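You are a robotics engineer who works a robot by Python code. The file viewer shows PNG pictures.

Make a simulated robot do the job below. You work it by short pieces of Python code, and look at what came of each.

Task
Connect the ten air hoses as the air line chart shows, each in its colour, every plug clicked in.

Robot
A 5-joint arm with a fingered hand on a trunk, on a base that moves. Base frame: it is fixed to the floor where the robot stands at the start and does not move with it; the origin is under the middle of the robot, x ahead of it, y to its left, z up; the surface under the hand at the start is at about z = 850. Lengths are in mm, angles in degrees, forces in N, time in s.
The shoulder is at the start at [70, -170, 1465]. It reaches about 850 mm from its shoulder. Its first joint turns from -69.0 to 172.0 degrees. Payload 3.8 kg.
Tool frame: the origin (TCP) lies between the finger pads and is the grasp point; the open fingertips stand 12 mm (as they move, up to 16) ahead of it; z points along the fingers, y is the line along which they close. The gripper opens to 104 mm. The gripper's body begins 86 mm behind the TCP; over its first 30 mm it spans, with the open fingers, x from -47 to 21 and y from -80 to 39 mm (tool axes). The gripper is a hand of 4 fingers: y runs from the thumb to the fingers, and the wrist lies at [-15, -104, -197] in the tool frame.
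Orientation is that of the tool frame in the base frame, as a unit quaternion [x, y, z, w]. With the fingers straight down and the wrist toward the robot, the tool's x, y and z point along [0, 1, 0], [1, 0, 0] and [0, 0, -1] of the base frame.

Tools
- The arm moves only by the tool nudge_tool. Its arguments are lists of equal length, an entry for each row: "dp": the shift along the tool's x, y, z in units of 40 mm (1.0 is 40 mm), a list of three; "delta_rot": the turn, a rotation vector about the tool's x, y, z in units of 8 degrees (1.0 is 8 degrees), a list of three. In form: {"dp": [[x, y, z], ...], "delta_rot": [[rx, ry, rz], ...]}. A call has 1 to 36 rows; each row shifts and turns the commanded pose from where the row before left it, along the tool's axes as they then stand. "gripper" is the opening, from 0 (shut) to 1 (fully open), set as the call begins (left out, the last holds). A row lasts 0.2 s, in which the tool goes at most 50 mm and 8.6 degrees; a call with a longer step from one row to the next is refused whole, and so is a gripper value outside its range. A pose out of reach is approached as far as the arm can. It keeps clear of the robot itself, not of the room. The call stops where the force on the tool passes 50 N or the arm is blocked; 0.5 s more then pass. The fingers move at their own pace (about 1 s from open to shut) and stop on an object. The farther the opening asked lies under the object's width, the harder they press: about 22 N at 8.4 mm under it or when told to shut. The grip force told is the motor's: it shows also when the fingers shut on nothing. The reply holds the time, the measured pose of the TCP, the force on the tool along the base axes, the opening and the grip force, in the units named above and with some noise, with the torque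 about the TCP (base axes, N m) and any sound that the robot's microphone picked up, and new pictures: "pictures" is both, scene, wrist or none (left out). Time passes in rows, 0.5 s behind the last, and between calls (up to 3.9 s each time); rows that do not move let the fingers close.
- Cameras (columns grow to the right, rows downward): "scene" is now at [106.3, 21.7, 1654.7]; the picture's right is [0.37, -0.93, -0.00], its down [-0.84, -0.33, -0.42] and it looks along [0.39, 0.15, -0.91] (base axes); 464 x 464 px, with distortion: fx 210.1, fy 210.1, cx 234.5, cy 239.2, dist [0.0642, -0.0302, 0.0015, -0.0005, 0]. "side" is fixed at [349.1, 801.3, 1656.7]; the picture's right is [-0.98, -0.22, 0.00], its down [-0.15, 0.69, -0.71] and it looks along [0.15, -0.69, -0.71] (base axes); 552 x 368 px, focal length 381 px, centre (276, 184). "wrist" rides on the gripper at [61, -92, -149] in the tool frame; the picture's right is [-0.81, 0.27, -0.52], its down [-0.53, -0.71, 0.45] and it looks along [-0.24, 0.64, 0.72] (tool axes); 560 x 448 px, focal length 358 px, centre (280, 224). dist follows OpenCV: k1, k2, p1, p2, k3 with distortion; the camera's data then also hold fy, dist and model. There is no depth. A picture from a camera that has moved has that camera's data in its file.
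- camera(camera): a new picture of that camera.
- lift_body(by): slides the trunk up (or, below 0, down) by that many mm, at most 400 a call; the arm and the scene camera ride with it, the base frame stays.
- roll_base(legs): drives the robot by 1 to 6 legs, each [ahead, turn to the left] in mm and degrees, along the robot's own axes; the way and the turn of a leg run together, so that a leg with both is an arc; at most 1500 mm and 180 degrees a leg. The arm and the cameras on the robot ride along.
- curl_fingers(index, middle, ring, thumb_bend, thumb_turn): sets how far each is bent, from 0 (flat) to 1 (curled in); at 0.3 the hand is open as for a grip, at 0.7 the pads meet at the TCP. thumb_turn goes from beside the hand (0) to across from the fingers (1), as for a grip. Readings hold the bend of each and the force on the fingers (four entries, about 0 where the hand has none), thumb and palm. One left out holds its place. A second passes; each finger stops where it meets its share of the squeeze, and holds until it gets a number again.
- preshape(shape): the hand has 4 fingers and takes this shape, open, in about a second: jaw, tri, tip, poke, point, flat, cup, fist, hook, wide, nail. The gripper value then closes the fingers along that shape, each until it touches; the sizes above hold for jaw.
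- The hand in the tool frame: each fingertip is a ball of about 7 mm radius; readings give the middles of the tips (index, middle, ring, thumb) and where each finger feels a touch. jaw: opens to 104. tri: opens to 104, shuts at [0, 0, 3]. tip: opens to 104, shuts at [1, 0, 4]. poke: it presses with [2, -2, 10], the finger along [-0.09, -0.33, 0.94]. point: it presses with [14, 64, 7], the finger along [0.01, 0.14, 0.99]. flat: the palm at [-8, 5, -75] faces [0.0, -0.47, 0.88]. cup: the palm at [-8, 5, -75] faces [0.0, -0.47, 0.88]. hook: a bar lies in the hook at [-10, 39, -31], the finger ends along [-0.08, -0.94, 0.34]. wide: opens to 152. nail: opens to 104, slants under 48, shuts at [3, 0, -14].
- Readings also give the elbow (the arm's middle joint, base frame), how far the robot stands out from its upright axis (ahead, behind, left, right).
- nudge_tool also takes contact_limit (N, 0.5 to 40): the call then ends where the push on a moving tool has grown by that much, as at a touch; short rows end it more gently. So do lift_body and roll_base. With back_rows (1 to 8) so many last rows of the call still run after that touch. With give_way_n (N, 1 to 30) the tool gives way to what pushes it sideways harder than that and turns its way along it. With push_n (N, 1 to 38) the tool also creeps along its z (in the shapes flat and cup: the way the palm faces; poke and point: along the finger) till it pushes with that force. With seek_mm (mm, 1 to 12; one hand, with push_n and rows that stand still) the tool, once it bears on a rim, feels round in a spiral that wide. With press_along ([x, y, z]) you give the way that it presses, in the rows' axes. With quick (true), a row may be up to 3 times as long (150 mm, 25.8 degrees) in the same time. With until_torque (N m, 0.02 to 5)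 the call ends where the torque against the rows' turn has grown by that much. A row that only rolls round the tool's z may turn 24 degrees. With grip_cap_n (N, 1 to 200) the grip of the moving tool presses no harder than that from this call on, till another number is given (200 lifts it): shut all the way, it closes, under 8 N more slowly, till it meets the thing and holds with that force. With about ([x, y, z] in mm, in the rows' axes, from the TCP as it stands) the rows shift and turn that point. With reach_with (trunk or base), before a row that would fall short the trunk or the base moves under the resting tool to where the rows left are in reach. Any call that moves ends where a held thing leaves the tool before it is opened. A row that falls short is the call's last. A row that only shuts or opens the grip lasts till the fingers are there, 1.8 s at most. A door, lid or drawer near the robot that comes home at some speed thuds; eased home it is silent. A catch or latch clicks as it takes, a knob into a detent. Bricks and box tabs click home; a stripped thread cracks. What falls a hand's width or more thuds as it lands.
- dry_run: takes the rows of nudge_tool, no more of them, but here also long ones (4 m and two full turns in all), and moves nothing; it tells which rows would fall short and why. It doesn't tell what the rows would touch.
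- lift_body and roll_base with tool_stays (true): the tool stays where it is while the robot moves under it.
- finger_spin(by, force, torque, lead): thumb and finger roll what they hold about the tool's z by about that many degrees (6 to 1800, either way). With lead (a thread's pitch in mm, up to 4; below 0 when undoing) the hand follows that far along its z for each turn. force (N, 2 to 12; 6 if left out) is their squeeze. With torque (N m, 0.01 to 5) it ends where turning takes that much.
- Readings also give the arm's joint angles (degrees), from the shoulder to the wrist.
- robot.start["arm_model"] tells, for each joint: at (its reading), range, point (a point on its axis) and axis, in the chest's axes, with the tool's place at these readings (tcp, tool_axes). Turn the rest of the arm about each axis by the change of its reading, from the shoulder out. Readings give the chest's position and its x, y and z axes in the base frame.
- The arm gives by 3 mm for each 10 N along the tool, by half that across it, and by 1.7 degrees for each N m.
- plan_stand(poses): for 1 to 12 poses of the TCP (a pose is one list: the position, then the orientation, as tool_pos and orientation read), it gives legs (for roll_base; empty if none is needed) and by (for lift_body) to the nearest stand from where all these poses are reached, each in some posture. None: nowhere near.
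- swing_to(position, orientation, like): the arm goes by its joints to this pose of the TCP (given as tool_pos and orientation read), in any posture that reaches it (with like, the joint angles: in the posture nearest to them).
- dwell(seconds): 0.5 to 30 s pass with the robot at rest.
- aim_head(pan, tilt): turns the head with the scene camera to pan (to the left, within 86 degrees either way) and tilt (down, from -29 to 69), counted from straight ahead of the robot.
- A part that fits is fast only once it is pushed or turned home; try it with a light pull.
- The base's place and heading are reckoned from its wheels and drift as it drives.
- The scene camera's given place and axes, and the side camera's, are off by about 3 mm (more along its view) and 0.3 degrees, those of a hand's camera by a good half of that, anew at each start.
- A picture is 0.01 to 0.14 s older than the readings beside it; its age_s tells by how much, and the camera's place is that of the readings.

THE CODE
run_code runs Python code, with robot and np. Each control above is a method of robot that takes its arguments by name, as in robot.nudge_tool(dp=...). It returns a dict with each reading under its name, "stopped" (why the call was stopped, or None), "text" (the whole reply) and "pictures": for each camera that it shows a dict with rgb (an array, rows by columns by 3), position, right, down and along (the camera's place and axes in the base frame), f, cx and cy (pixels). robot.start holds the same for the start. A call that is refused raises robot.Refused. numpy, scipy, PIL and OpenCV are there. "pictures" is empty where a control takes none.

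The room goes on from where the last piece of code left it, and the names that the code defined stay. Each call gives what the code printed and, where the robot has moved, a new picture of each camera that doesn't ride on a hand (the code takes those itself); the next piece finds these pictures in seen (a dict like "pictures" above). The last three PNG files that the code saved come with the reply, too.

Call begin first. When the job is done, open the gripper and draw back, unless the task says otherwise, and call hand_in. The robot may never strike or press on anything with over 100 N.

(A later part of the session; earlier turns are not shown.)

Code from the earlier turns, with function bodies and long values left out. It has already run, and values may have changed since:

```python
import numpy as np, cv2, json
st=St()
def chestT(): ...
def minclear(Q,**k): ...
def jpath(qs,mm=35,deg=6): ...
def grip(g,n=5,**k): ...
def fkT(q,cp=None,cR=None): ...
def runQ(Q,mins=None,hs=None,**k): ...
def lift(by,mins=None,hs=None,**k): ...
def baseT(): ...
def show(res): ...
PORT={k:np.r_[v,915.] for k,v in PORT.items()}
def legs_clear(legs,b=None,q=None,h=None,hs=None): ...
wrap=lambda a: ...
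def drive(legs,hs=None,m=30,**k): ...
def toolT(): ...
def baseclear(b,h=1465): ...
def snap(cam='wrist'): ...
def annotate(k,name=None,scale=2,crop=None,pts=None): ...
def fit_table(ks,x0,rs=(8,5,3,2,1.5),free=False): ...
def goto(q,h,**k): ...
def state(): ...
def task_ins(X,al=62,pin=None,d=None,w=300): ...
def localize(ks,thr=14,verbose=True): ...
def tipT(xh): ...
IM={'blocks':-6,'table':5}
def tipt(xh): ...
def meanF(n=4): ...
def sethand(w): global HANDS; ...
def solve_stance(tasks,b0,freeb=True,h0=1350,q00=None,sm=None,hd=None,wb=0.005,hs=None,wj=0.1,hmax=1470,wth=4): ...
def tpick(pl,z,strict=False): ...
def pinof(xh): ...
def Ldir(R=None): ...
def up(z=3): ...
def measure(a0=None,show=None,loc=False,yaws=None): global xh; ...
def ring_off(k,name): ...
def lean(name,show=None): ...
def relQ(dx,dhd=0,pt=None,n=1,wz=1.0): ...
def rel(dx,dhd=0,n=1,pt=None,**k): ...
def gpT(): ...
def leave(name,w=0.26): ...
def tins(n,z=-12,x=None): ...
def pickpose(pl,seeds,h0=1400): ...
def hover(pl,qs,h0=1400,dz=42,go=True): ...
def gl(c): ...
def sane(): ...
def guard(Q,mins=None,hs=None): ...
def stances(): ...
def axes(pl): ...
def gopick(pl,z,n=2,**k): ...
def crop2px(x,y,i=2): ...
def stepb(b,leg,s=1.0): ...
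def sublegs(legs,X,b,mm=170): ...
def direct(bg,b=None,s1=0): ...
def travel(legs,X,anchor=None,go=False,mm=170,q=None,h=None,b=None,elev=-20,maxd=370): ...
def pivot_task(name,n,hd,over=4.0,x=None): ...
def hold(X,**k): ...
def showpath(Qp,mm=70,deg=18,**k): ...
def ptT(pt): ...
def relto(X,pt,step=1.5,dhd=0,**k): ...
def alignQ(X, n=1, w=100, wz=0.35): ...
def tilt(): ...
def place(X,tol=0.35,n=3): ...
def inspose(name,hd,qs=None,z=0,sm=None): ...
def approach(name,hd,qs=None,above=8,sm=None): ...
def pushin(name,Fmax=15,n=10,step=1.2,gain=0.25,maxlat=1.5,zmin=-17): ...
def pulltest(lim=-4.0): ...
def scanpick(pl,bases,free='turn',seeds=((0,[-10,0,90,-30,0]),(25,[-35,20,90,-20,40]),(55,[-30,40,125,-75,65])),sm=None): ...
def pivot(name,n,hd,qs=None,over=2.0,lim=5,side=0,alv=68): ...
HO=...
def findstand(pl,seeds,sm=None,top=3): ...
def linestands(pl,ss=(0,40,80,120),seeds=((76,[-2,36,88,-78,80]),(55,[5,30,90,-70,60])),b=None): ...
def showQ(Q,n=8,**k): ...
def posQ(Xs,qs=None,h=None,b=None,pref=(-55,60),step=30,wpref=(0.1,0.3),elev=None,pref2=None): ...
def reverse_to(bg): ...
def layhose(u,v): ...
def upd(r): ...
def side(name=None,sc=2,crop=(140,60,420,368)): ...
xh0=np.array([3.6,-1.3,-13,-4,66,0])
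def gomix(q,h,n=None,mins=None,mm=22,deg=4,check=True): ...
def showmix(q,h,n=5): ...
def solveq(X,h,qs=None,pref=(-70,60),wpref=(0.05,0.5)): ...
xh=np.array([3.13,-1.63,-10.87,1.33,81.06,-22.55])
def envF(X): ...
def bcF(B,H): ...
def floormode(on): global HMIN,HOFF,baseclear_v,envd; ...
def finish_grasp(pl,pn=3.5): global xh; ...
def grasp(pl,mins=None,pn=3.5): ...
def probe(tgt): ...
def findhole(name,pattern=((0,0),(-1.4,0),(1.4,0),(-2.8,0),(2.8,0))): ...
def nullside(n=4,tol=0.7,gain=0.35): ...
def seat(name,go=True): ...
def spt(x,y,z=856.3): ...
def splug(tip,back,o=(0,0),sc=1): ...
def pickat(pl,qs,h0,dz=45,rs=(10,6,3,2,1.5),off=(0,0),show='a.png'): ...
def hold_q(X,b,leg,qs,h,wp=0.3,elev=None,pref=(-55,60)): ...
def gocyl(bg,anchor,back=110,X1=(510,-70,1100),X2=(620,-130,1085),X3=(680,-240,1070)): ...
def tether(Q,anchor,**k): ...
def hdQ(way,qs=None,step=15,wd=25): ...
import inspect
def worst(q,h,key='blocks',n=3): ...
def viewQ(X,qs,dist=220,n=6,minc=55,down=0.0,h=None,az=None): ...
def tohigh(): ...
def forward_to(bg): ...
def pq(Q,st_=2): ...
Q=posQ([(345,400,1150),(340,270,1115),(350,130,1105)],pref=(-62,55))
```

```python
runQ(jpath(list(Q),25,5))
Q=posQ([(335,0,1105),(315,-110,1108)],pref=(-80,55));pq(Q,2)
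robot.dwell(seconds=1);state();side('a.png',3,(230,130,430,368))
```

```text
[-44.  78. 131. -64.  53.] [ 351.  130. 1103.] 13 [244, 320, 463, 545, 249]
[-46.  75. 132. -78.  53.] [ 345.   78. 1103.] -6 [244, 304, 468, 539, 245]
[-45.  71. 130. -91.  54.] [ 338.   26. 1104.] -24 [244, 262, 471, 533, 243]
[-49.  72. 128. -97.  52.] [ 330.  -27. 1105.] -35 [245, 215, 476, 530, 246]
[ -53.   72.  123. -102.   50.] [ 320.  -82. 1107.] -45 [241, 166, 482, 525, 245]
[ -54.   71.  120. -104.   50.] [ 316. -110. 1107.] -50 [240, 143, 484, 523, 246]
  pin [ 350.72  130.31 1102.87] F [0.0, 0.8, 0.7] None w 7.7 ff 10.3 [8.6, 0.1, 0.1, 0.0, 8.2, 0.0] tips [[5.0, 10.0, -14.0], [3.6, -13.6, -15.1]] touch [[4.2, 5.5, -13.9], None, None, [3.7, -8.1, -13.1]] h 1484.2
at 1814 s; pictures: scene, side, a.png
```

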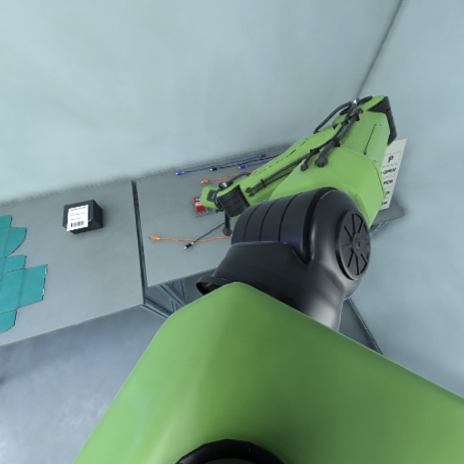

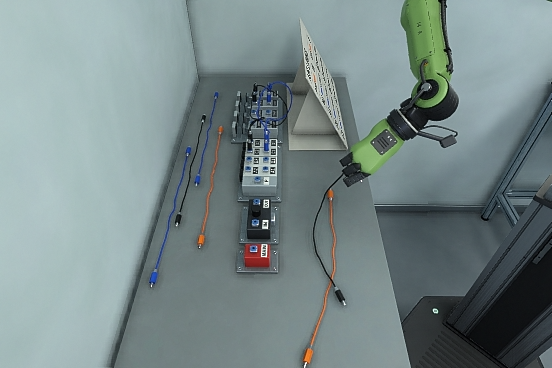

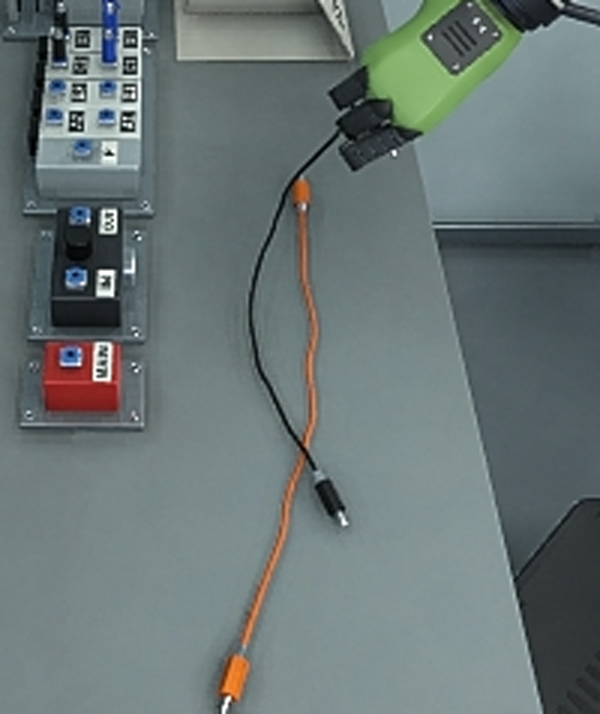

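```python
Q=posQ([(305,30,1085),(285,-90,1075)],pref=(-85,55));pq(Q,2)
if min(minclear(Q).values())>80: runQ(jpath(list(Q),25,5))
robot.dwell(seconds=1);state();side('a.png',3,(230,130,430,368))
```

```text
[-44.  78. 131. -64.  53.] [ 351.  130. 1103.] 13 [244, 320, 463, 545, 249]
[-46.  72. 133. -78.  53.] [ 328.   80. 1094.] -6 [234, 309, 482, 533, 247]
[-45.  65. 132. -91.  54.] [ 305.   30. 1085.] -25 [224, 272, 500, 525, 246]
[-48.  66. 129. -96.  53.] [ 297.  -18. 1081.] -36 [220, 229, 505, 521, 246]
[-52.  66. 125. -99.  52.] [ 289.  -66. 1077.] -45 [214, 186, 509, 517, 245]
[ -53.   65.  122. -100.   52.] [ 285.  -90. 1074.] -50 [210, 165, 511, 514, 244]
  pin [ 285.5   -89.28 1075.36] F [0.0, 0.2, 0.7] None w 7.7 ff 9.7 [9.2, 0.1, 0.0, 0.1, 9.2, 0.0] tips [[3.0, 10.1, -14.1], [3.3, -13.2, -15.2]] touch [[2.6, 5.8, -14.8], None, None, [3.3, -8.1, -13.9]] h 1484.2
at 1819 s; pictures: scene, side, a.png
```

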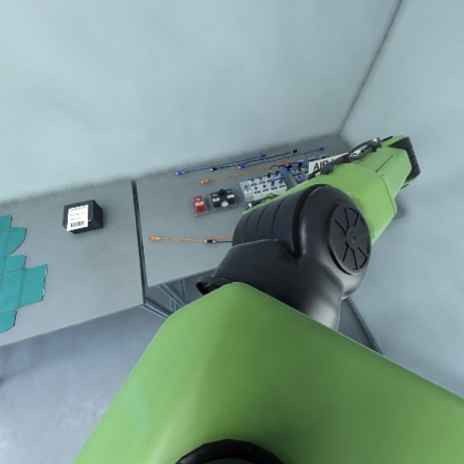

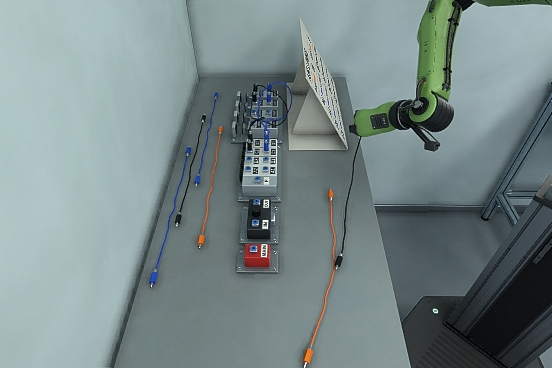

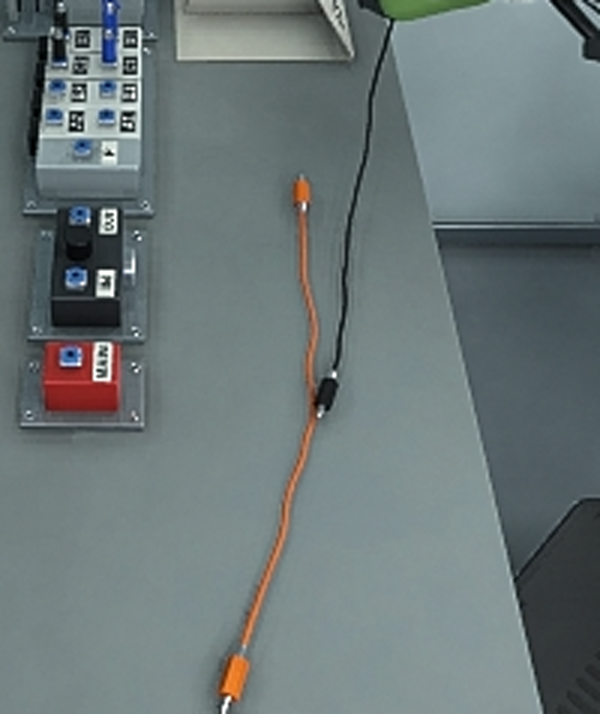

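```python
Q=posQ([(275,-115,1160)],pref=(-100,52));pq(Q,2)
if min(minclear(Q).values())>80: runQ(jpath(list(Q),20,5))
robot.dwell(seconds=1);state();side('a.png',3,(230,130,430,368))
```

```text
[ -52.   65.  122. -100.   51.] [ 285.  -89. 1075.] -50 [211, 166, 510, 515, 245]
[ -62.   76.  129. -108.   40.] [ 280. -106. 1129.] -47 [249, 172, 524, 524, 282]
[ -64.   76.  130. -108.    6.] [ 281. -113. 1147.] -47 [247, 173, 534, 525, 294]
  pin [ 282.5  -112.28 1146.15] F [0.4, -0.7, -0.8] None w 7.7 ff 9.8 [9.1, 0.0, 0.1, 0.0, 9.0, 0.0] tips [[3.0, 10.1, -14.1], [3.3, -13.2, -15.2]] touch [[3.4, 4.8, -14.7], None, None, [3.1, -8.3, -14.1]] h 1484.2
at 1823 s; pictures: scene, side, a.png
```

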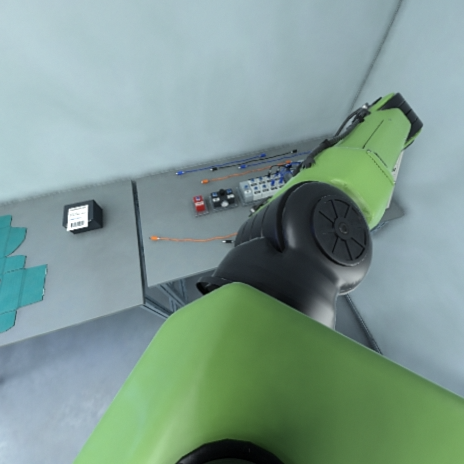

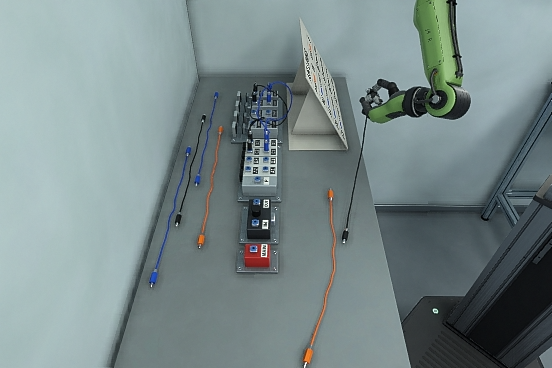

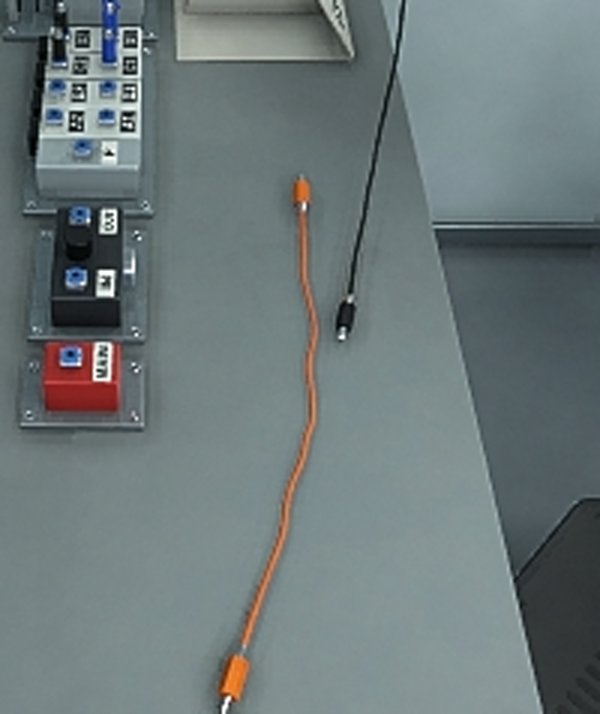

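```python
runQ(jpath(list(Q[::-1]),25,5))
res=solve_stance([tins('B2'),pivot_task('A2',(0,1),-44,x=xh0)],baseT(),False,1230,[[-17,74,76,-71,34]]*2,hd=[-44]*2,hmax=1450,sm={'blocks':6,'chart':45});show(res)
o=res[1][1];showmix(o['q'],o['h']+60,8)
```

```text
base [-183.74  185.05   45.34] cost 0.1 [165.61 585.05 374.09 634.01 385.  ]
    q [-12.  74.  78. -73.  30.] h 1186 err 0.3 hd -44 [50, 134, 205, 576, 6]
    q [ -7.  74.  82. -79.  19.] h 1162 err 0.0 hd -44 [54, 139, 205, 584, 12]
[ -52.   65.  122. -100.   51.] 1484 [ 286.  -89. 1074.] -50 [209, 165, 509, 515, 243]
[-46.  66. 117. -97.  47.] 1451 [ 333.  -83. 1047.] -47 [184, 151, 466, 524, 192]
[-41.  67. 112. -95.  43.] 1418 [ 378.  -77. 1026.] -46 [164, 149, 424, 533, 147]
[-35.  68. 107. -92.  39.] 1386 [ 422.  -74. 1010.] -44 [149, 153, 380, 543, 112]
[-29.  69. 102. -89.  35.] 1353 [464. -74. 999.] -43 [139, 161, 339, 552, 87]
[-24.  70.  97. -87.  31.] 1320 [503. -76. 992.] -43 [133, 174, 300, 561, 75]
[-18.  71.  92. -84.  27.] 1288 [539. -81. 989.] -43 [124, 178, 264, 569, 70]
[-12.  72.  87. -82.  23.] 1255 [570. -90. 988.] -43 [118, 165, 233, 576, 70]
[ -7.  74.  82. -79.  19.] 1222 [ 597. -102.  989.] -44 [114, 154, 206, 583, 71]
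at 1827 s; pictures: scene, side
```

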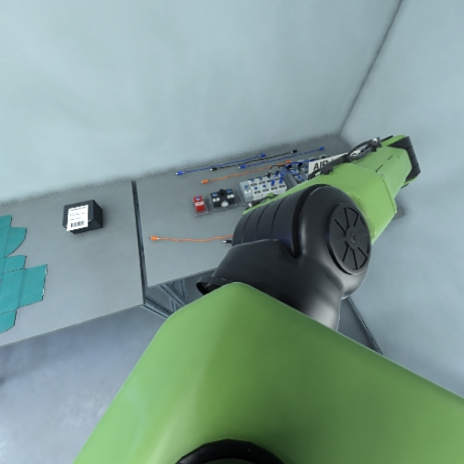

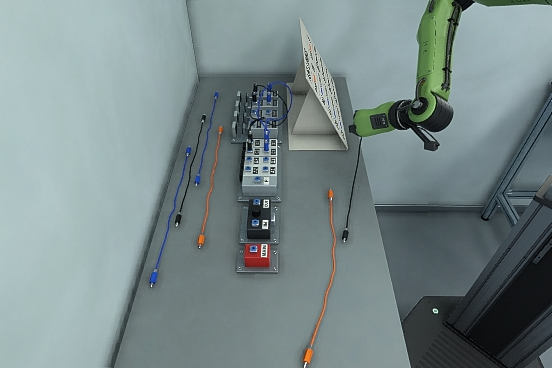

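```python
gomix(o['q'],o['h']+60,n=8)
k,im=measure();localize([k]);annotate(k,'b.png',1.6);side('a.png',3,(230,100,430,300));print(baseT())
```

```text
xh [  2.65  -1.21 -12.11   0.19  86.05  48.19] inl 0.8 130 [ 0.01 -0.19] tip [ 27.6   -1.12 -10.39]
localize n 4 shift [-2.8  -0.1  -0.51 -0.12] rms 0.09 dz -0.49
[-184.05  191.69   44.83]
at 1845 s; pictures: scene, side, b.png, a.png
```

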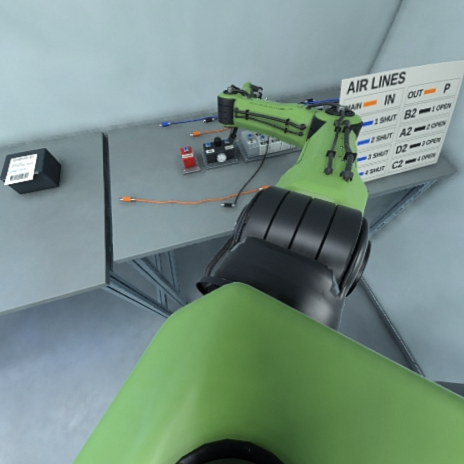

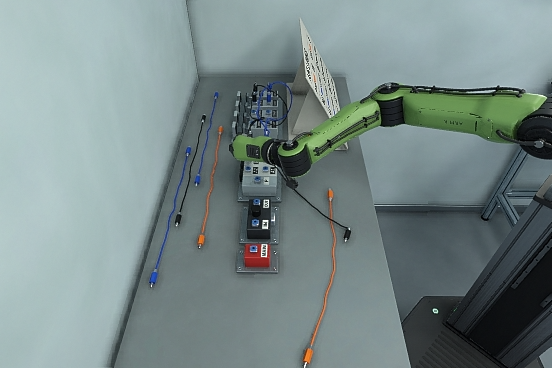

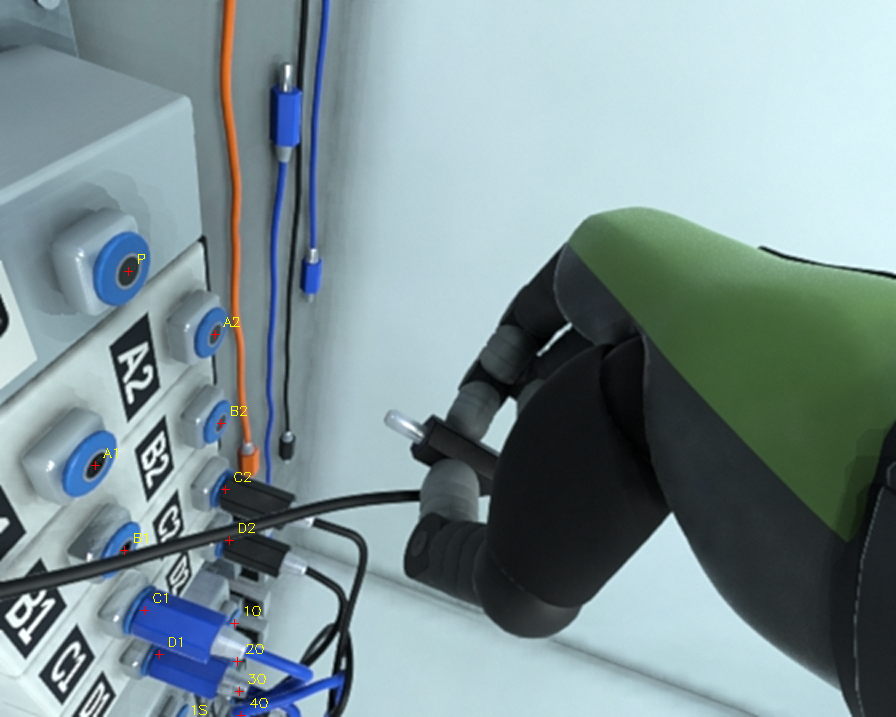

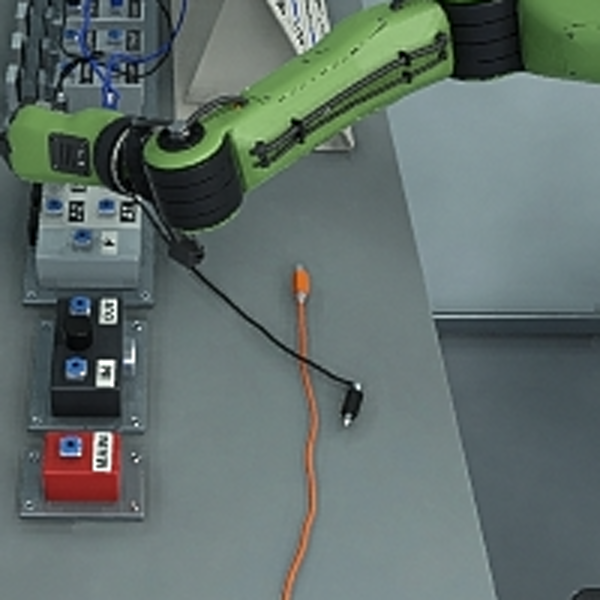

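```python
pivot('A2',(0,1),-44,over=3.5)
```

```text
pivot [ -6.  73.  81. -78.  19.] 1166 0.0 -44 L [-0.13  0.99  0.  ] {'table': 56, 'chart': 143, 'back': 205, 'right': 588, 'blocks': 12}
  xh [  2.65  -1.23 -11.52   1.71  85.49  50.41] inl 0.88 128 [ 0.   -0.21] tip [27.56 -0.48 -9.56]
localize: too few 1
t 1850.6 stop the force on the tool changed by as much as was asked; the commanded pose is now the measured one | T [ 598.48 -123.53  927.21] q [ -6.6  73.4  80.1 -77.7  19.6] h 1167.4 F [-0.8, -0.2, 1.4] w 7.5 ff 9.9 
   >> ['stopped: the force on the tool changed by as much as was asked; the commanded pose is now the measured one']
Traceback (most recent call last):
  File "code275", line 1, in <module>
    pivot('A2',(0,1),-44,over=3.5)
    ~~~~~^^^^^^^^^^^^^^^^^^^^^^^^^
  File "code144", line 12, in pivot
    if st.r['stopped']: raise Exception('touched on the way down')
                        ^^^^^^^^^^^^^^^^^^^^^^^^^^^^^^^^^^^^^^^^^^
Exception: touched on the way down
at 1851 s; pictures: scene, side
```

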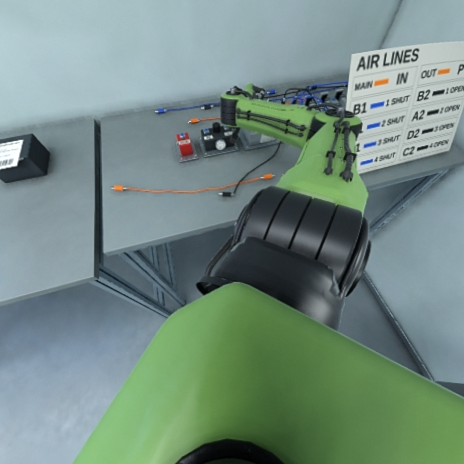

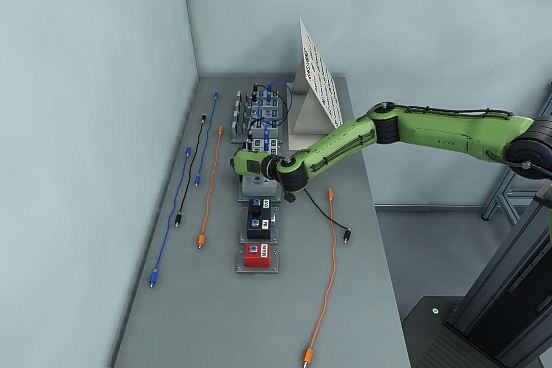

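```python
print(meanF(3),st.r.get('torque'));state();k,im=measure();print(tipT(xh)-PORT['A2'],worst(st.q,st.cp[2],n=4));annotate(k,'b.png',2)
```

```text
[ 0.05 -0.55  1.6 ] None
  pin [ 597.18 -109.29  930.57] F [0.8, -0.5, 1.2] [0.15, -0.53, 1.6] w 7.5 ff 9.6 [8.9, 0.1, 0.0, 0.0, 8.9, 0.0] tips [[3.0, 10.1, -14.1], [1.7, -12.6, -15.4]] touch [[3.4, 5.2, -13.8], None, None, [2.1, -7.7, -14.4]] h 1167.4
  xh [  2.12  -1.15 -11.89  -3.61  92.48  48.67] inl 0.88 129 [-0.01 -0.13] tip [ 27.05  -2.73 -12.97]
[ -2.3  -11.    -2.06] [(0, 15.3, [609.0, -109.0, 931.0], 7.5), (4, 16.1, [585.0, -110.0, 932.0], 8.5), (5, 16.9, [568.0, -105.0, 935.0], 11.0), (1, 20.6, [621.0, -101.0, 933.0], 8.0)]
at 1852 s; pictures: scene, side, b.png
```

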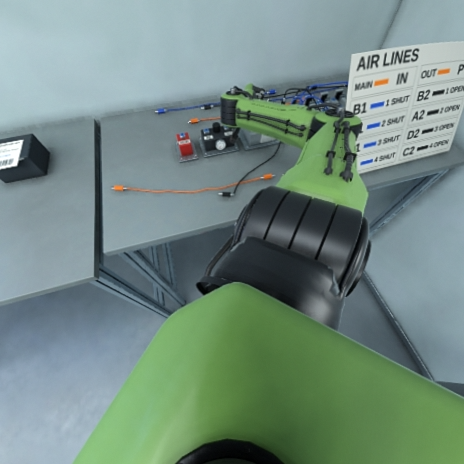

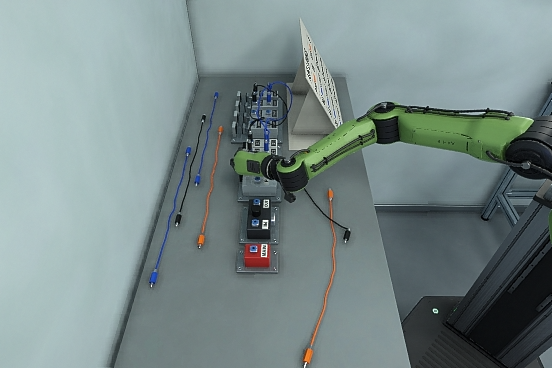

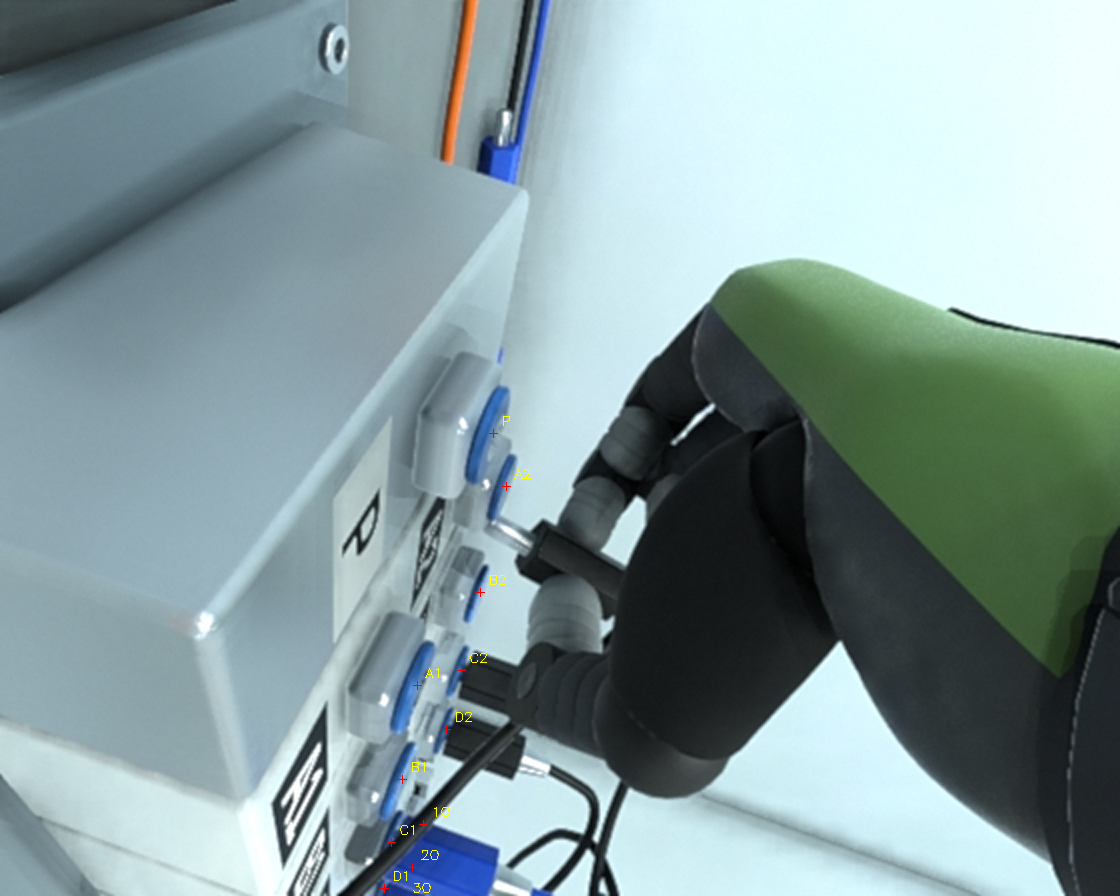

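```python
src=inspect.getsource(pivot).replace("alv=68):","alv=68,start=16.5):").replace("Xs=P-n*14.5","Xs=P-n*start")
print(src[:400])
def pivot(name,n,hd,qs=None,over=2.0,lim=5,side=0,alv=68,start=16.5):
    n=np.array([n[0],n[1],0.]);P=PORT[name]+side*np.cross([0,0,1],n)
    def ends(R):
        pn=pinof(xh);lev=np.linalg.norm(tipt(xh)-pn);Xe=P-n*11.25+n*over;Xe[2]=903.2+lev;Xs=P-n*start;Xs[2]=904.5;return pn,Xs-R@(tipt(xh)-pn),Xe
    pn,Xs,Xe=ends(toolT()[1])
    res=solve_stance([task_ins(Xe-6*n,alv,pin=pn)],baseT(),False,min(st.cp[2],1430),[st.q if qs is None else qs],hd=[hd],sm={'blocks':3,'chart':42},hmax=1455);o=res[1][0];q,h=o['q'],o['h'];R=fkT(q)[1]
    print('pivot',q.round(),round(h),round(o['err'],1),round(o['hd']),'L',Ldir(R),o['cl'])
    if o['err']>8: raise Exception('pivot ik')
    goto(q,h+28,mm=20,deg=4,marg={'blocks':15,'chart':25});k,im=measure();localize([k],verbose=False)
    pn,Xs,Xe=ends(toolT()[1]);z=ptT(pn)[2];relto(np.r_[Xs[:2],z],pn,5);pn,Xs,Xe=ends(toolT()[1]);relto(np.r_[Xs[:2],z],pn,5)
    lift(Xs[2]+9-ptT(pn)[2],mins=IM);lift(Xs[2]-ptT(pn)[2],mins=IM,contact_limit=3)
    if st.r['stopped']: raise Exception('touched on the way down')
    print('  tip',tipT(xh)-P);relto(Xe,pn,1.4,contact_limit=lim);F=meanF(3);print('  F',F,'short',(Xe-ptT(pn))@n)
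    rel(-7*n+[0,0,1],n=3,pt=pn);lift(19,mins=IM)
    k,im=measure(a0=[62,70,78],yaws=[-6,-1],show='a.png');state()
lift(25,mins=IM)
pivot('A2',(0,1),-44,over=3.5)
```

```text
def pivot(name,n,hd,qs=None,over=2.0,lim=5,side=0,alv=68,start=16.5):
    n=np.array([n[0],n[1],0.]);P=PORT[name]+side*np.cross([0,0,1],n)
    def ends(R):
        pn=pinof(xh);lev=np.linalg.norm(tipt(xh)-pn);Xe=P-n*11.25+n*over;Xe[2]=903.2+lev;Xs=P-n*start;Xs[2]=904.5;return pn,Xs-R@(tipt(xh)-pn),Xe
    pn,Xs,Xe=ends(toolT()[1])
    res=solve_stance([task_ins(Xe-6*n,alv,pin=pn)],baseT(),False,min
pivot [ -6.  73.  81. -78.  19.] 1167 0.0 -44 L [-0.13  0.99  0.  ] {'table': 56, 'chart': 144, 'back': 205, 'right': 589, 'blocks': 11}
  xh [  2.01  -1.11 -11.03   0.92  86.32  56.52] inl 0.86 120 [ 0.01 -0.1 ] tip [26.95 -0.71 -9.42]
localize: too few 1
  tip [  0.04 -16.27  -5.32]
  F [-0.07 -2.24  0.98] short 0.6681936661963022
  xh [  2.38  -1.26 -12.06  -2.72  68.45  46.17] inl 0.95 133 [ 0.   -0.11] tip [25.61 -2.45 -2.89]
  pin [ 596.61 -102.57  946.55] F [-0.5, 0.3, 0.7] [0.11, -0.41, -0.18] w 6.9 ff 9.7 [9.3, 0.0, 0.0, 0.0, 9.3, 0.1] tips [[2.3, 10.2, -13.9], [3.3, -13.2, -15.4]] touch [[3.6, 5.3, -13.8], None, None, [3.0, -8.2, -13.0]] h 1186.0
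at 1864 s; pictures: scene, side, a.png
```

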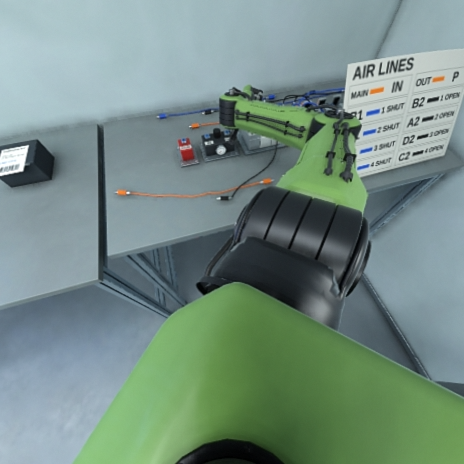

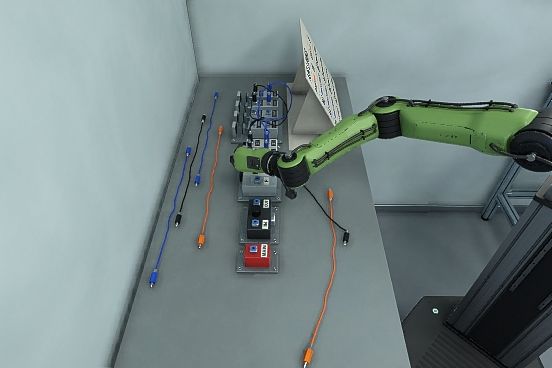

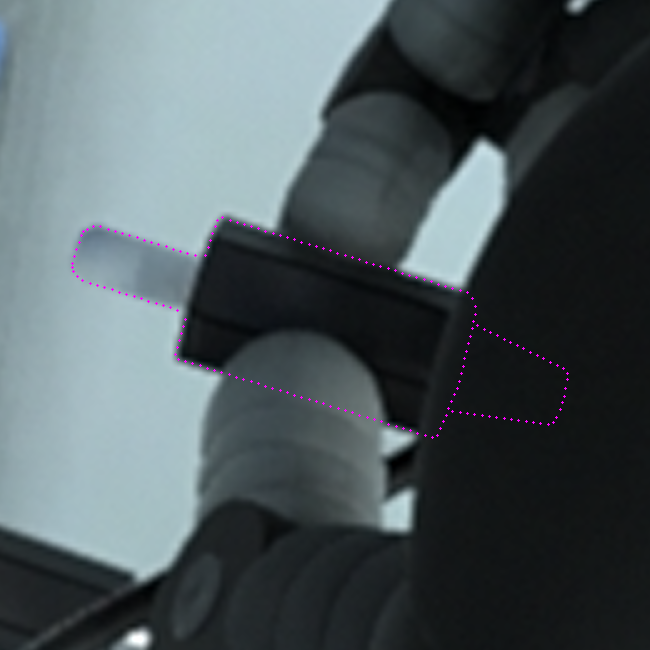

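```python
approach('B2',-44)
ok,tgt=findhole('B2');print(ok)
if ok: print(seat('B2'))
```

```text
inspose [-13.  75.  78. -74.  27.] 1185 0.0 -44 {'table': 57, 'chart': 138, 'back': 205, 'right': 579, 'blocks': 17}
  xh [  2.26  -1.22 -12.12  -2.38  68.16  49.52] inl 0.94 138 [ 0.   -0.02] tip [25.45 -2.26 -2.82]
  rings 8 [-0.44 -1.1   0.  ]
 try 0 0 resid [-0.41  0.03] z -4.89 True
True
   [-0.49  0.06 -4.93] [ 0.22 -0.11  2.53] [12.0, 11.6] 6.9 [2.8, 5.1, -13.0] [4.0, -8.2, -12.5] 
   [ 0.16  0.27 -5.23] [ 0.14 -0.08  3.46] [12.2, 11.9] 6.9 [2.4, 4.9, -13.3] [3.1, -8.9, -12.1] 
   [ 0.1   0.38 -7.05] [0.61 0.25 3.34] [12.2, 11.9] 6.8 [3.1, 4.6, -12.1] [3.8, -8.3, -12.5] 
   [ 0.16  0.43 -7.1 ] [-0.27 -0.47  5.13] [12.4, 12.8] 6.8 [3.1, 4.8, -11.5] [3.5, -7.8, -11.9] 
   [ 0.14  0.97 -7.58] [-0.22 -0.85  6.34] [12.4, 12.8] 6.8 [3.5, 4.3, -11.9] [2.8, -8.0, -12.3] 
   [ 0.69  0.39 -8.62] [ 0.01 -0.5   7.15] [12.6, 12.6] 6.8 [2.6, 5.6, -12.9] [3.2, -8.1, -12.8] 
  null [-0.77 -1.07  4.6 ] [ 595.97 -128.44  925.08]
   [ 0.49  0.37 -9.21] [ 0.   -0.1   5.95] [15.7, 15.8] 6.4 [7.7, 5.6, -9.7] [3.0, -8.5, -11.5] 
   [ 0.12  0.63 -9.59] [ 2.3  -0.93  8.32] [16.8, 14.9] 6.4 [7.8, 5.0, -10.1] [3.7, -7.3, -10.8] 
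   [ -0.15   0.16 -11.25] [ 0.49 -1.11  9.79] [16.0, 16.1] 6.5 [8.4, 5.1, -9.9] [4.6, -8.1, -11.5] 
   [  0.09  -0.39 -11.93] [ 0.13 -0.29 11.08] [16.4, 16.2] 6.6 [7.9, 4.3, -9.7] [5.1, -7.8, -11.6] 
   [  0.77  -0.69 -11.48] [ 0.18 -0.88 11.6 ] [16.5, 16.6] 6.6 [7.6, 5.6, -9.7] [5.6, -8.1, -11.8] 
   >> ['heard: snap']
   [  0.31  -0.22 -14.74] [-0.33 -0.03  8.82] [16.1, 16.5] 6.6 [7.7, 4.9, -9.2] [5.9, -8.3, -12.4] snap
  pull [-1.46  1.5  -4.71] rose 3.4 [13.8, 15.6] 6.5
  left [0.01 0.56 0.07]
True
at 1905 s; pictures: scene, side, a.png, b.png
```

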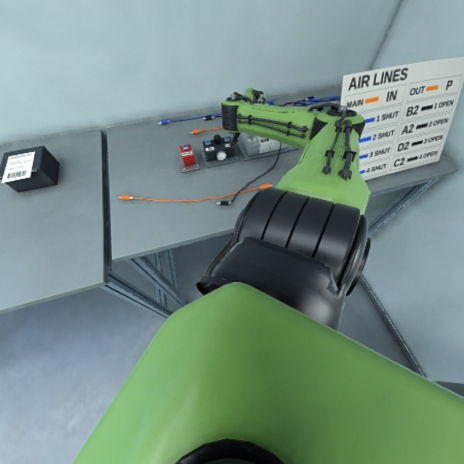

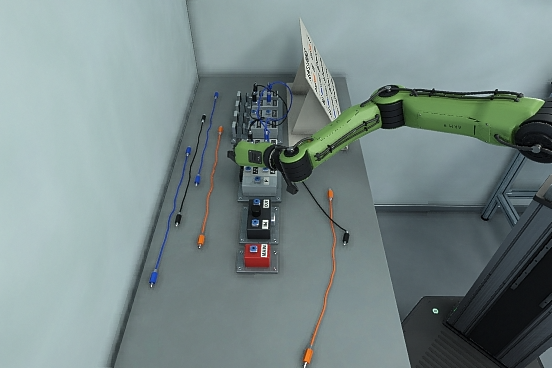

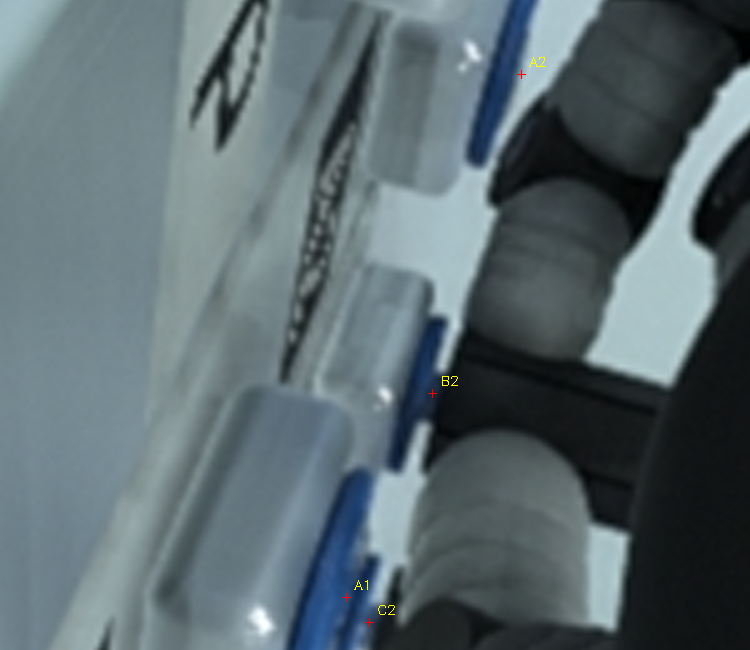

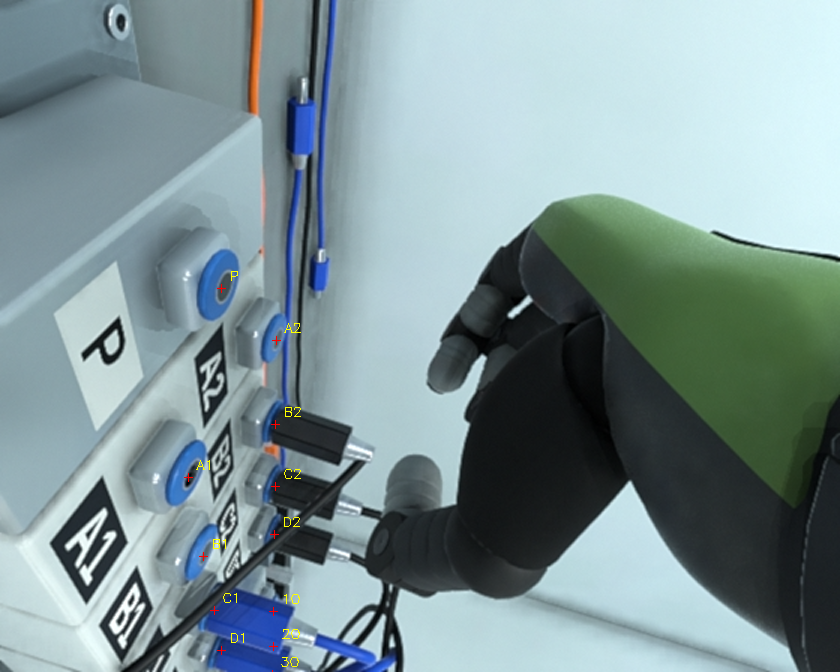

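```python
print(HO)
lift(90,mins=IM);k=snap();localize([k]);annotate(k,'b.png',1.6)
x,info,im=fit_table([k],[752,-95,90],rs=(16,10,6,3,2,1.5));print(x,info['inl']);side('a.png',3,(140,80,380,300))
```

```text
{'Fk1': [264, 323, 90], 'Fo': [444.6, 418.7, 80], 'Bb1': [649, 249, 90], 'Bk1': [677, 364, 90], 'Bo': [707, 129, 90], 'Bb2': [752, -95, 90], 'Bk2': [779, 61, 90], 'Bb3': [803, 241, 90]}
localize: too few 1
[752.69 -95.38  74.11 856.31  -0.02   0.03] 0.39
at 1907 s; pictures: scene, side, b.png, a.png
```

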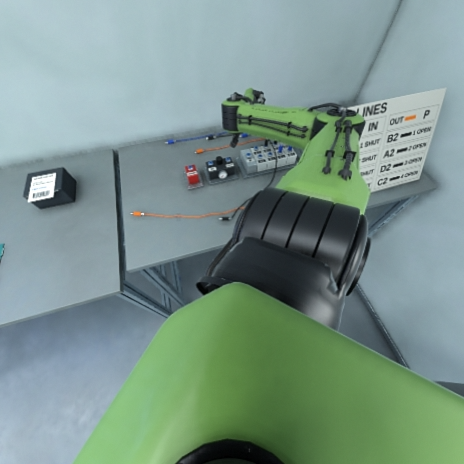

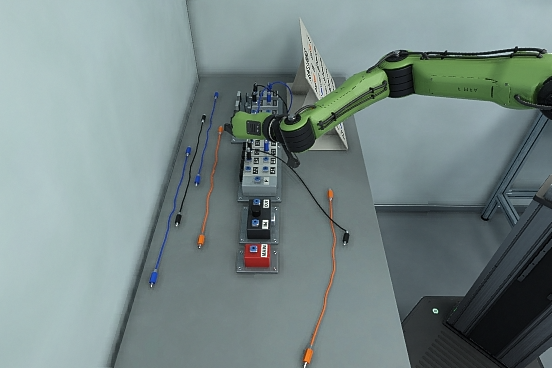

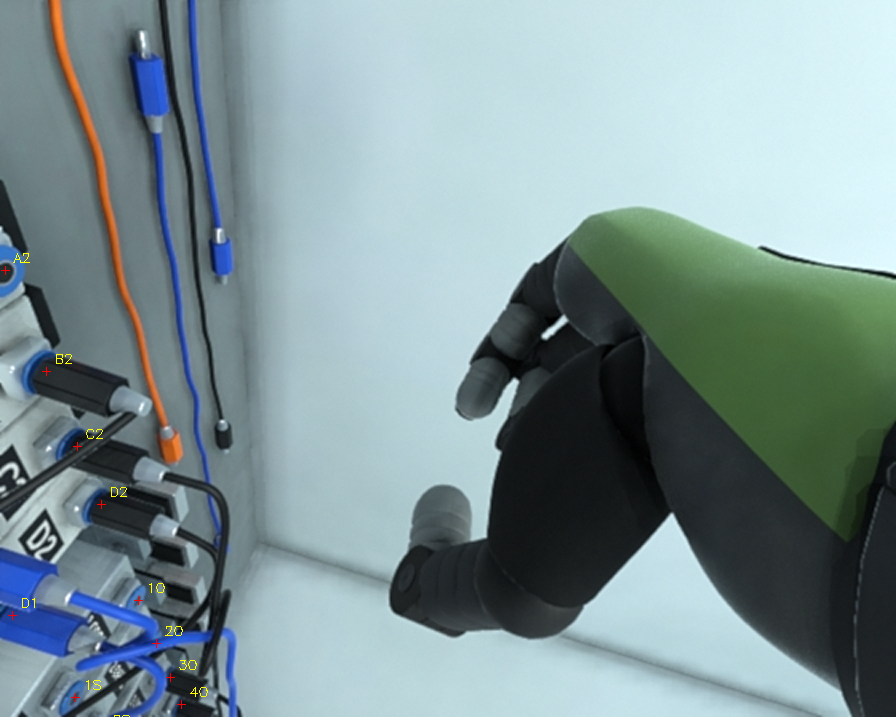

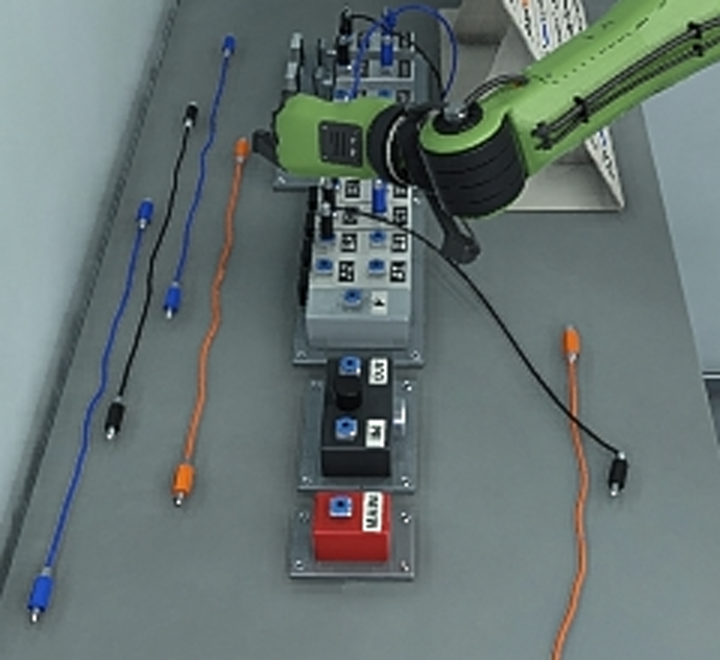

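```python
pl=np.array([752,-95,88.]);sethand(22)
b=baseT()
for th in (-15,0,10,20):
    for L in (260,300):
        p_=stepb([b[0],b[1],th],[L,0]);print('--',th,L,p_.round())
        scanpick(pl,[p_[:2]],seeds=((10,[-10,0,90,-30,0]),(35,[-20,30,90,-40,40]),(60,[-10,45,90,-75,70])),sm={'blocks':0,'back':2})
```

```text
-- -15 260 [ 67. 124. -15.]
-- -15 300 [106. 114. -15.]
-- 0 260 [ 76. 192.   0.]
-- 0 300 [116. 192.   0.]
-- 10 260 [ 72. 237.  10.]
-- 10 300 [111. 244.  10.]
-- 20 260 [ 60. 281.  20.]
-- 20 300 [ 98. 294.  20.]
at 1907 s; pictures: none, as the robot has not moved
```

```python
findstand(pl,[([87,70,68],[-10,45,90,-75,70]),([149,19,12],[-10,0,90,-30,0]),([100,100,40],[-20,30,90,-40,40]),([50,0,40],[0,20,70,-40,30]),([100,120,80],[-10,55,80,-75,90]),([100,-50,30],[0,20,70,-40,30])],top=6)
r_=solve_stance([tpick(pl,857)],[110,192,30],'turn',1400,[[-20,30,90,-40,40]],hmax=1445,wth=0.5,sm={'table':-9,'blocks':0,'back':2});show(r_)
```

```text
[193.  43.   8.] 0.0 [  7.   7.  92. -62.  11.] 1358 0.0 -2 [-1, 35, 44, 536, 42] 42.0
   [105.  21.  12.] 0.0 [ 21.   9.  69. -54.  14.] 1372 0.0 -2 [-1, 35, 44, 532, 51] 92.0
   [104.  16.  14.] 0.1 [ 20.  10.  65. -50.  16.] 1394 0.0 -2 [-1, 35, 44, 529, 51] 96.0
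   [152.  29.  14.] 0.1 [ 12.  10.  72. -48.  17.] 1420 0.0 -2 [-1, 35, 44, 527, 51] 67.0
   [134.  19.  17.] 0.2 [ 14.  12.  64. -43.  20.] 1440 0.0 -2 [-1, 35, 44, 524, 51] 82.0
   [132. -33.  58.] 26.8 [-27.  45.  79. -41.  87.] 1440 7.1 -4 [-3, 35, 47, 425, 48] 33.0
base [110.   192.   -18.59] cost 4588.0 [-60.77 592.   137.74 371.36 385.  ]
    q [ 48.  -8.  72. -84. -11.] h 1126 err 2.1 hd -6 [-2, 154, 44, 588, 23]
at 1907 s; pictures: none, as the robot has not moved
```

```python
lift(1485-st.cp[2]);sethand(27)
tohigh()
bg=[120,22,13];lg=forward_to(bg);print(lg,{k:round(v) for k,v in legs_clear(lg).items()})
sethand(22);r_=solve_stance([tpick(pl,857)],bg,False,1400,[[18,10,68,-48,16]],hmax=1440,sm={'blocks':0,'table':-9});show(r_)
b2=np.array([120,22,50.])
for X in [(700,250,1170),(690,440,1190)]:
    q_,P_,c=hold_q(np.array(X,float),b2,[0,0],np.array([10,20,90,-55,50.]),1485);print(q_.round(),P_[0].round(),round(c),baseclear(b2,1485).round())
b3=stepb(b2,[-250,0]);print(b3)
for X in [(560,440,1190),(440,330,1190),(420,60,1100)]:
    q_,P_,c=hold_q(np.array(X,float),b3,[0,0],np.array([10,20,90,-55,50.]),1485);print(q_.round(),P_[0].round(),round(c))
d=np.array([-180,197])-b3[:2];a=np.degrees(np.arctan2(d[1],d[0]));travel([[0,a-50],[np.linalg.norm(d),0],[0,45-a]],(420,60,1100),q=q_,b=b3,h=1485)
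```

```text
[[0.0, -73.98786917431251], [348.2952707565479, 0.0], [0.0, 42.160210997310315]] {'table': 399, 'chart': 122, 'back': 88, 'right': 265, 'blocks': 306, 'base': 81}
base [120.  22.  13.] cost 0.0 [ 84.36 422.   139.85 279.52 385.  ]
    q [ 18.   9.  70. -51.  15.] h 1392 err 0.0 hd -2 [-1, 35, 44, 530, 51]
[ -1.  28. 118. -55.  60.] [ 700.  250. 1170.] 78 [ 84. 422.  61. 351. 405.]
[ 23.   3.  94. -55.  60.] [ 690.  440. 1190.] 108 [ 84. 422.  61. 351. 405.]
[ -40.7  -169.51   50.  ]
[ 59.  -5.  28. -27.  61.] [ 553.  428. 1194.] 242
[ 32.  -8.  85. -70.  59.] [ 449.  326. 1189.] 242
[-13.  13. 124. -55.  60.] [ 420.   60. 1100.] 149
[ 0. 15.] [-20.  29. 126. -54.  60.] [ 447.   -3. 1100.] [ 386.  119. 1100.] clr 115 tether 0 base 194
[ 0. 15.] [-41.  71. 130. -53.  60.] [ 448.   -1. 1098.] [ 387.  121. 1098.] clr 143 tether 0 base 173
[ 0. 15.] [-47.  70. 133. -88.  59.] [ 450.    0. 1096.] [ 388.  123. 1096.] clr 178 tether 0 base 141
[ 0. 15.] [ -57.   68.  129. -103.   54.] [ 449.    4. 1091.] [ 386.  126. 1091.] clr 172 tether 0 base 88
[131.   0.] [ -64.   59.  121. -108.   46.] [ 447.    9. 1081.] [ 400.  131. 1081.] clr 154 tether 0 base 88
[131.   0.] [ -64.   47.  101. -108.   38.] [ 462.    4. 1070.] [ 415.  126. 1070.] clr 121 tether 0 base 135
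[131.   0.] [ -61.   38.   75. -108.   48.] [ 457.   -6. 1088.] [ 411.  117. 1088.] clr 131 tether 0 base 154
[  0. -13.] [ -34.   39.   25. -103.   53.] [ 441.  126. 1095.] [ 409.  -14. 1095.] clr 96 tether 0 base 155
[  0. -13.] [ -16.   48.   20. -108.   50.] [ 445.  125. 1092.] [ 412.  -15. 1092.] clr 101 tether 0 base 155
[  0. -13.] [ -57.   62.   99. -105.   52.] [ 440.  131. 1091.] [ 409.   -8. 1091.] clr 162 tether 0 base 155
[  0. -13.] [-52.  70. 111. -99.  55.] [ 436.  133. 1094.] [ 406.   -6. 1094.] clr 175 tether 0 base 155
[  0. -13.] [-47.  77. 118. -83.  59.] [ 433.  131. 1099.] [ 402.   -7. 1099.] clr 191 tether 0 base 155
at 1917 s; pictures: scene, side
```

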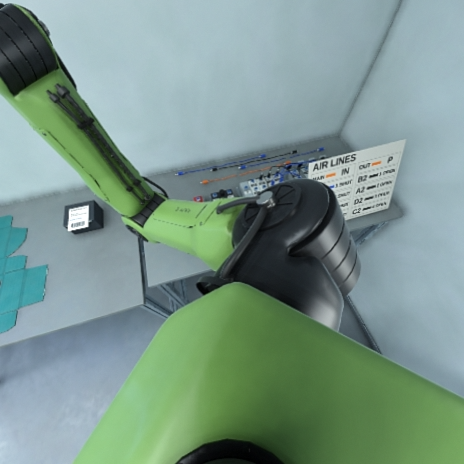

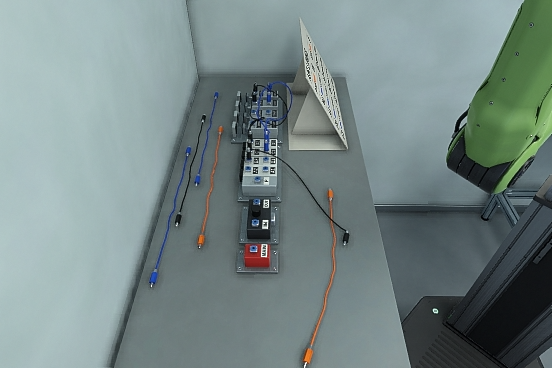

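```python
lg=forward_to(bg);drive(lg[:2]);drive([[0.,float(wrap(bg[2]-baseT()[2]))]])
grip(0.215);sethand(22)
q,h=hover(pl,[18,9,70,-51,15],1392,go=False)
v=viewQ([565,60,910],np.array([15,5,100,-60,20.]),260,minc=70);showmix(v,1485,5)
cp,cR=chestT();print(minclear(jpath([v,q],30,6)))
```

```text
t 1922.9 stop None | T [ 590.84 -402.69 1682.91] q [ 51.8   5.2 122.3 -55.2  60.4] h 1489.2 F [0.2, 0.8, 0.5] w 27.1 ff 0.0 
   base [127.59  22.68 -27.97]
t 1925.3 stop None | T [ 758.36   -6.18 1681.81] q [ 51.7   5.3 122.3 -55.1  60.5] h 1487.9 F [-0.5, -0.3, 0.1] w 27.1 ff 0.2 
   base [129.91  22.57  12.13]
final [ 16.39   8.47  71.32 -51.69  14.08] 1394 {'al': 89.7, 'tilt': 0.0, 'yaw': 0.2} {'table': -1, 'chart': 35, 'back': 44, 'right': 530, 'blocks': 51} err 0.4
view [ -9.  -0. 114. -79.  14.] cam [ 487.    9. 1153.] pin [548. -33. 996.] 0.2 [134, 111, 244, 546, 74]
[ 52.   5. 122. -55.  60.] 1488 [ 747.  -13. 1683.] 10 [397, 181, 84, 546, 308]
[ 40.   4. 121. -60.  51.] 1487 [ 789.   -0. 1535.] 10 [340, 127, 42, 546, 260]
[ 27.   3. 119. -65.  42.] 1487 [ 788.    3. 1380.] 10 [294, 95, 33, 546, 235]
[ 15.   2. 117. -70.  33.] 1486 [ 745.   -1. 1230.] 11 [262, 99, 65, 546, 243]
[  3.   1. 116. -74.  23.] 1486 [ 663.  -14. 1097.] 11 [238, 112, 137, 546, 181]
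[ -9.  -0. 114. -79.  14.] 1485 [548. -33. 993.] 13 [131, 110, 244, 546, 71]
{'table': 93, 'chart': 50, 'back': 49, 'right': 532, 'blocks': 54}
at 1927 s; pictures: scene, side
```

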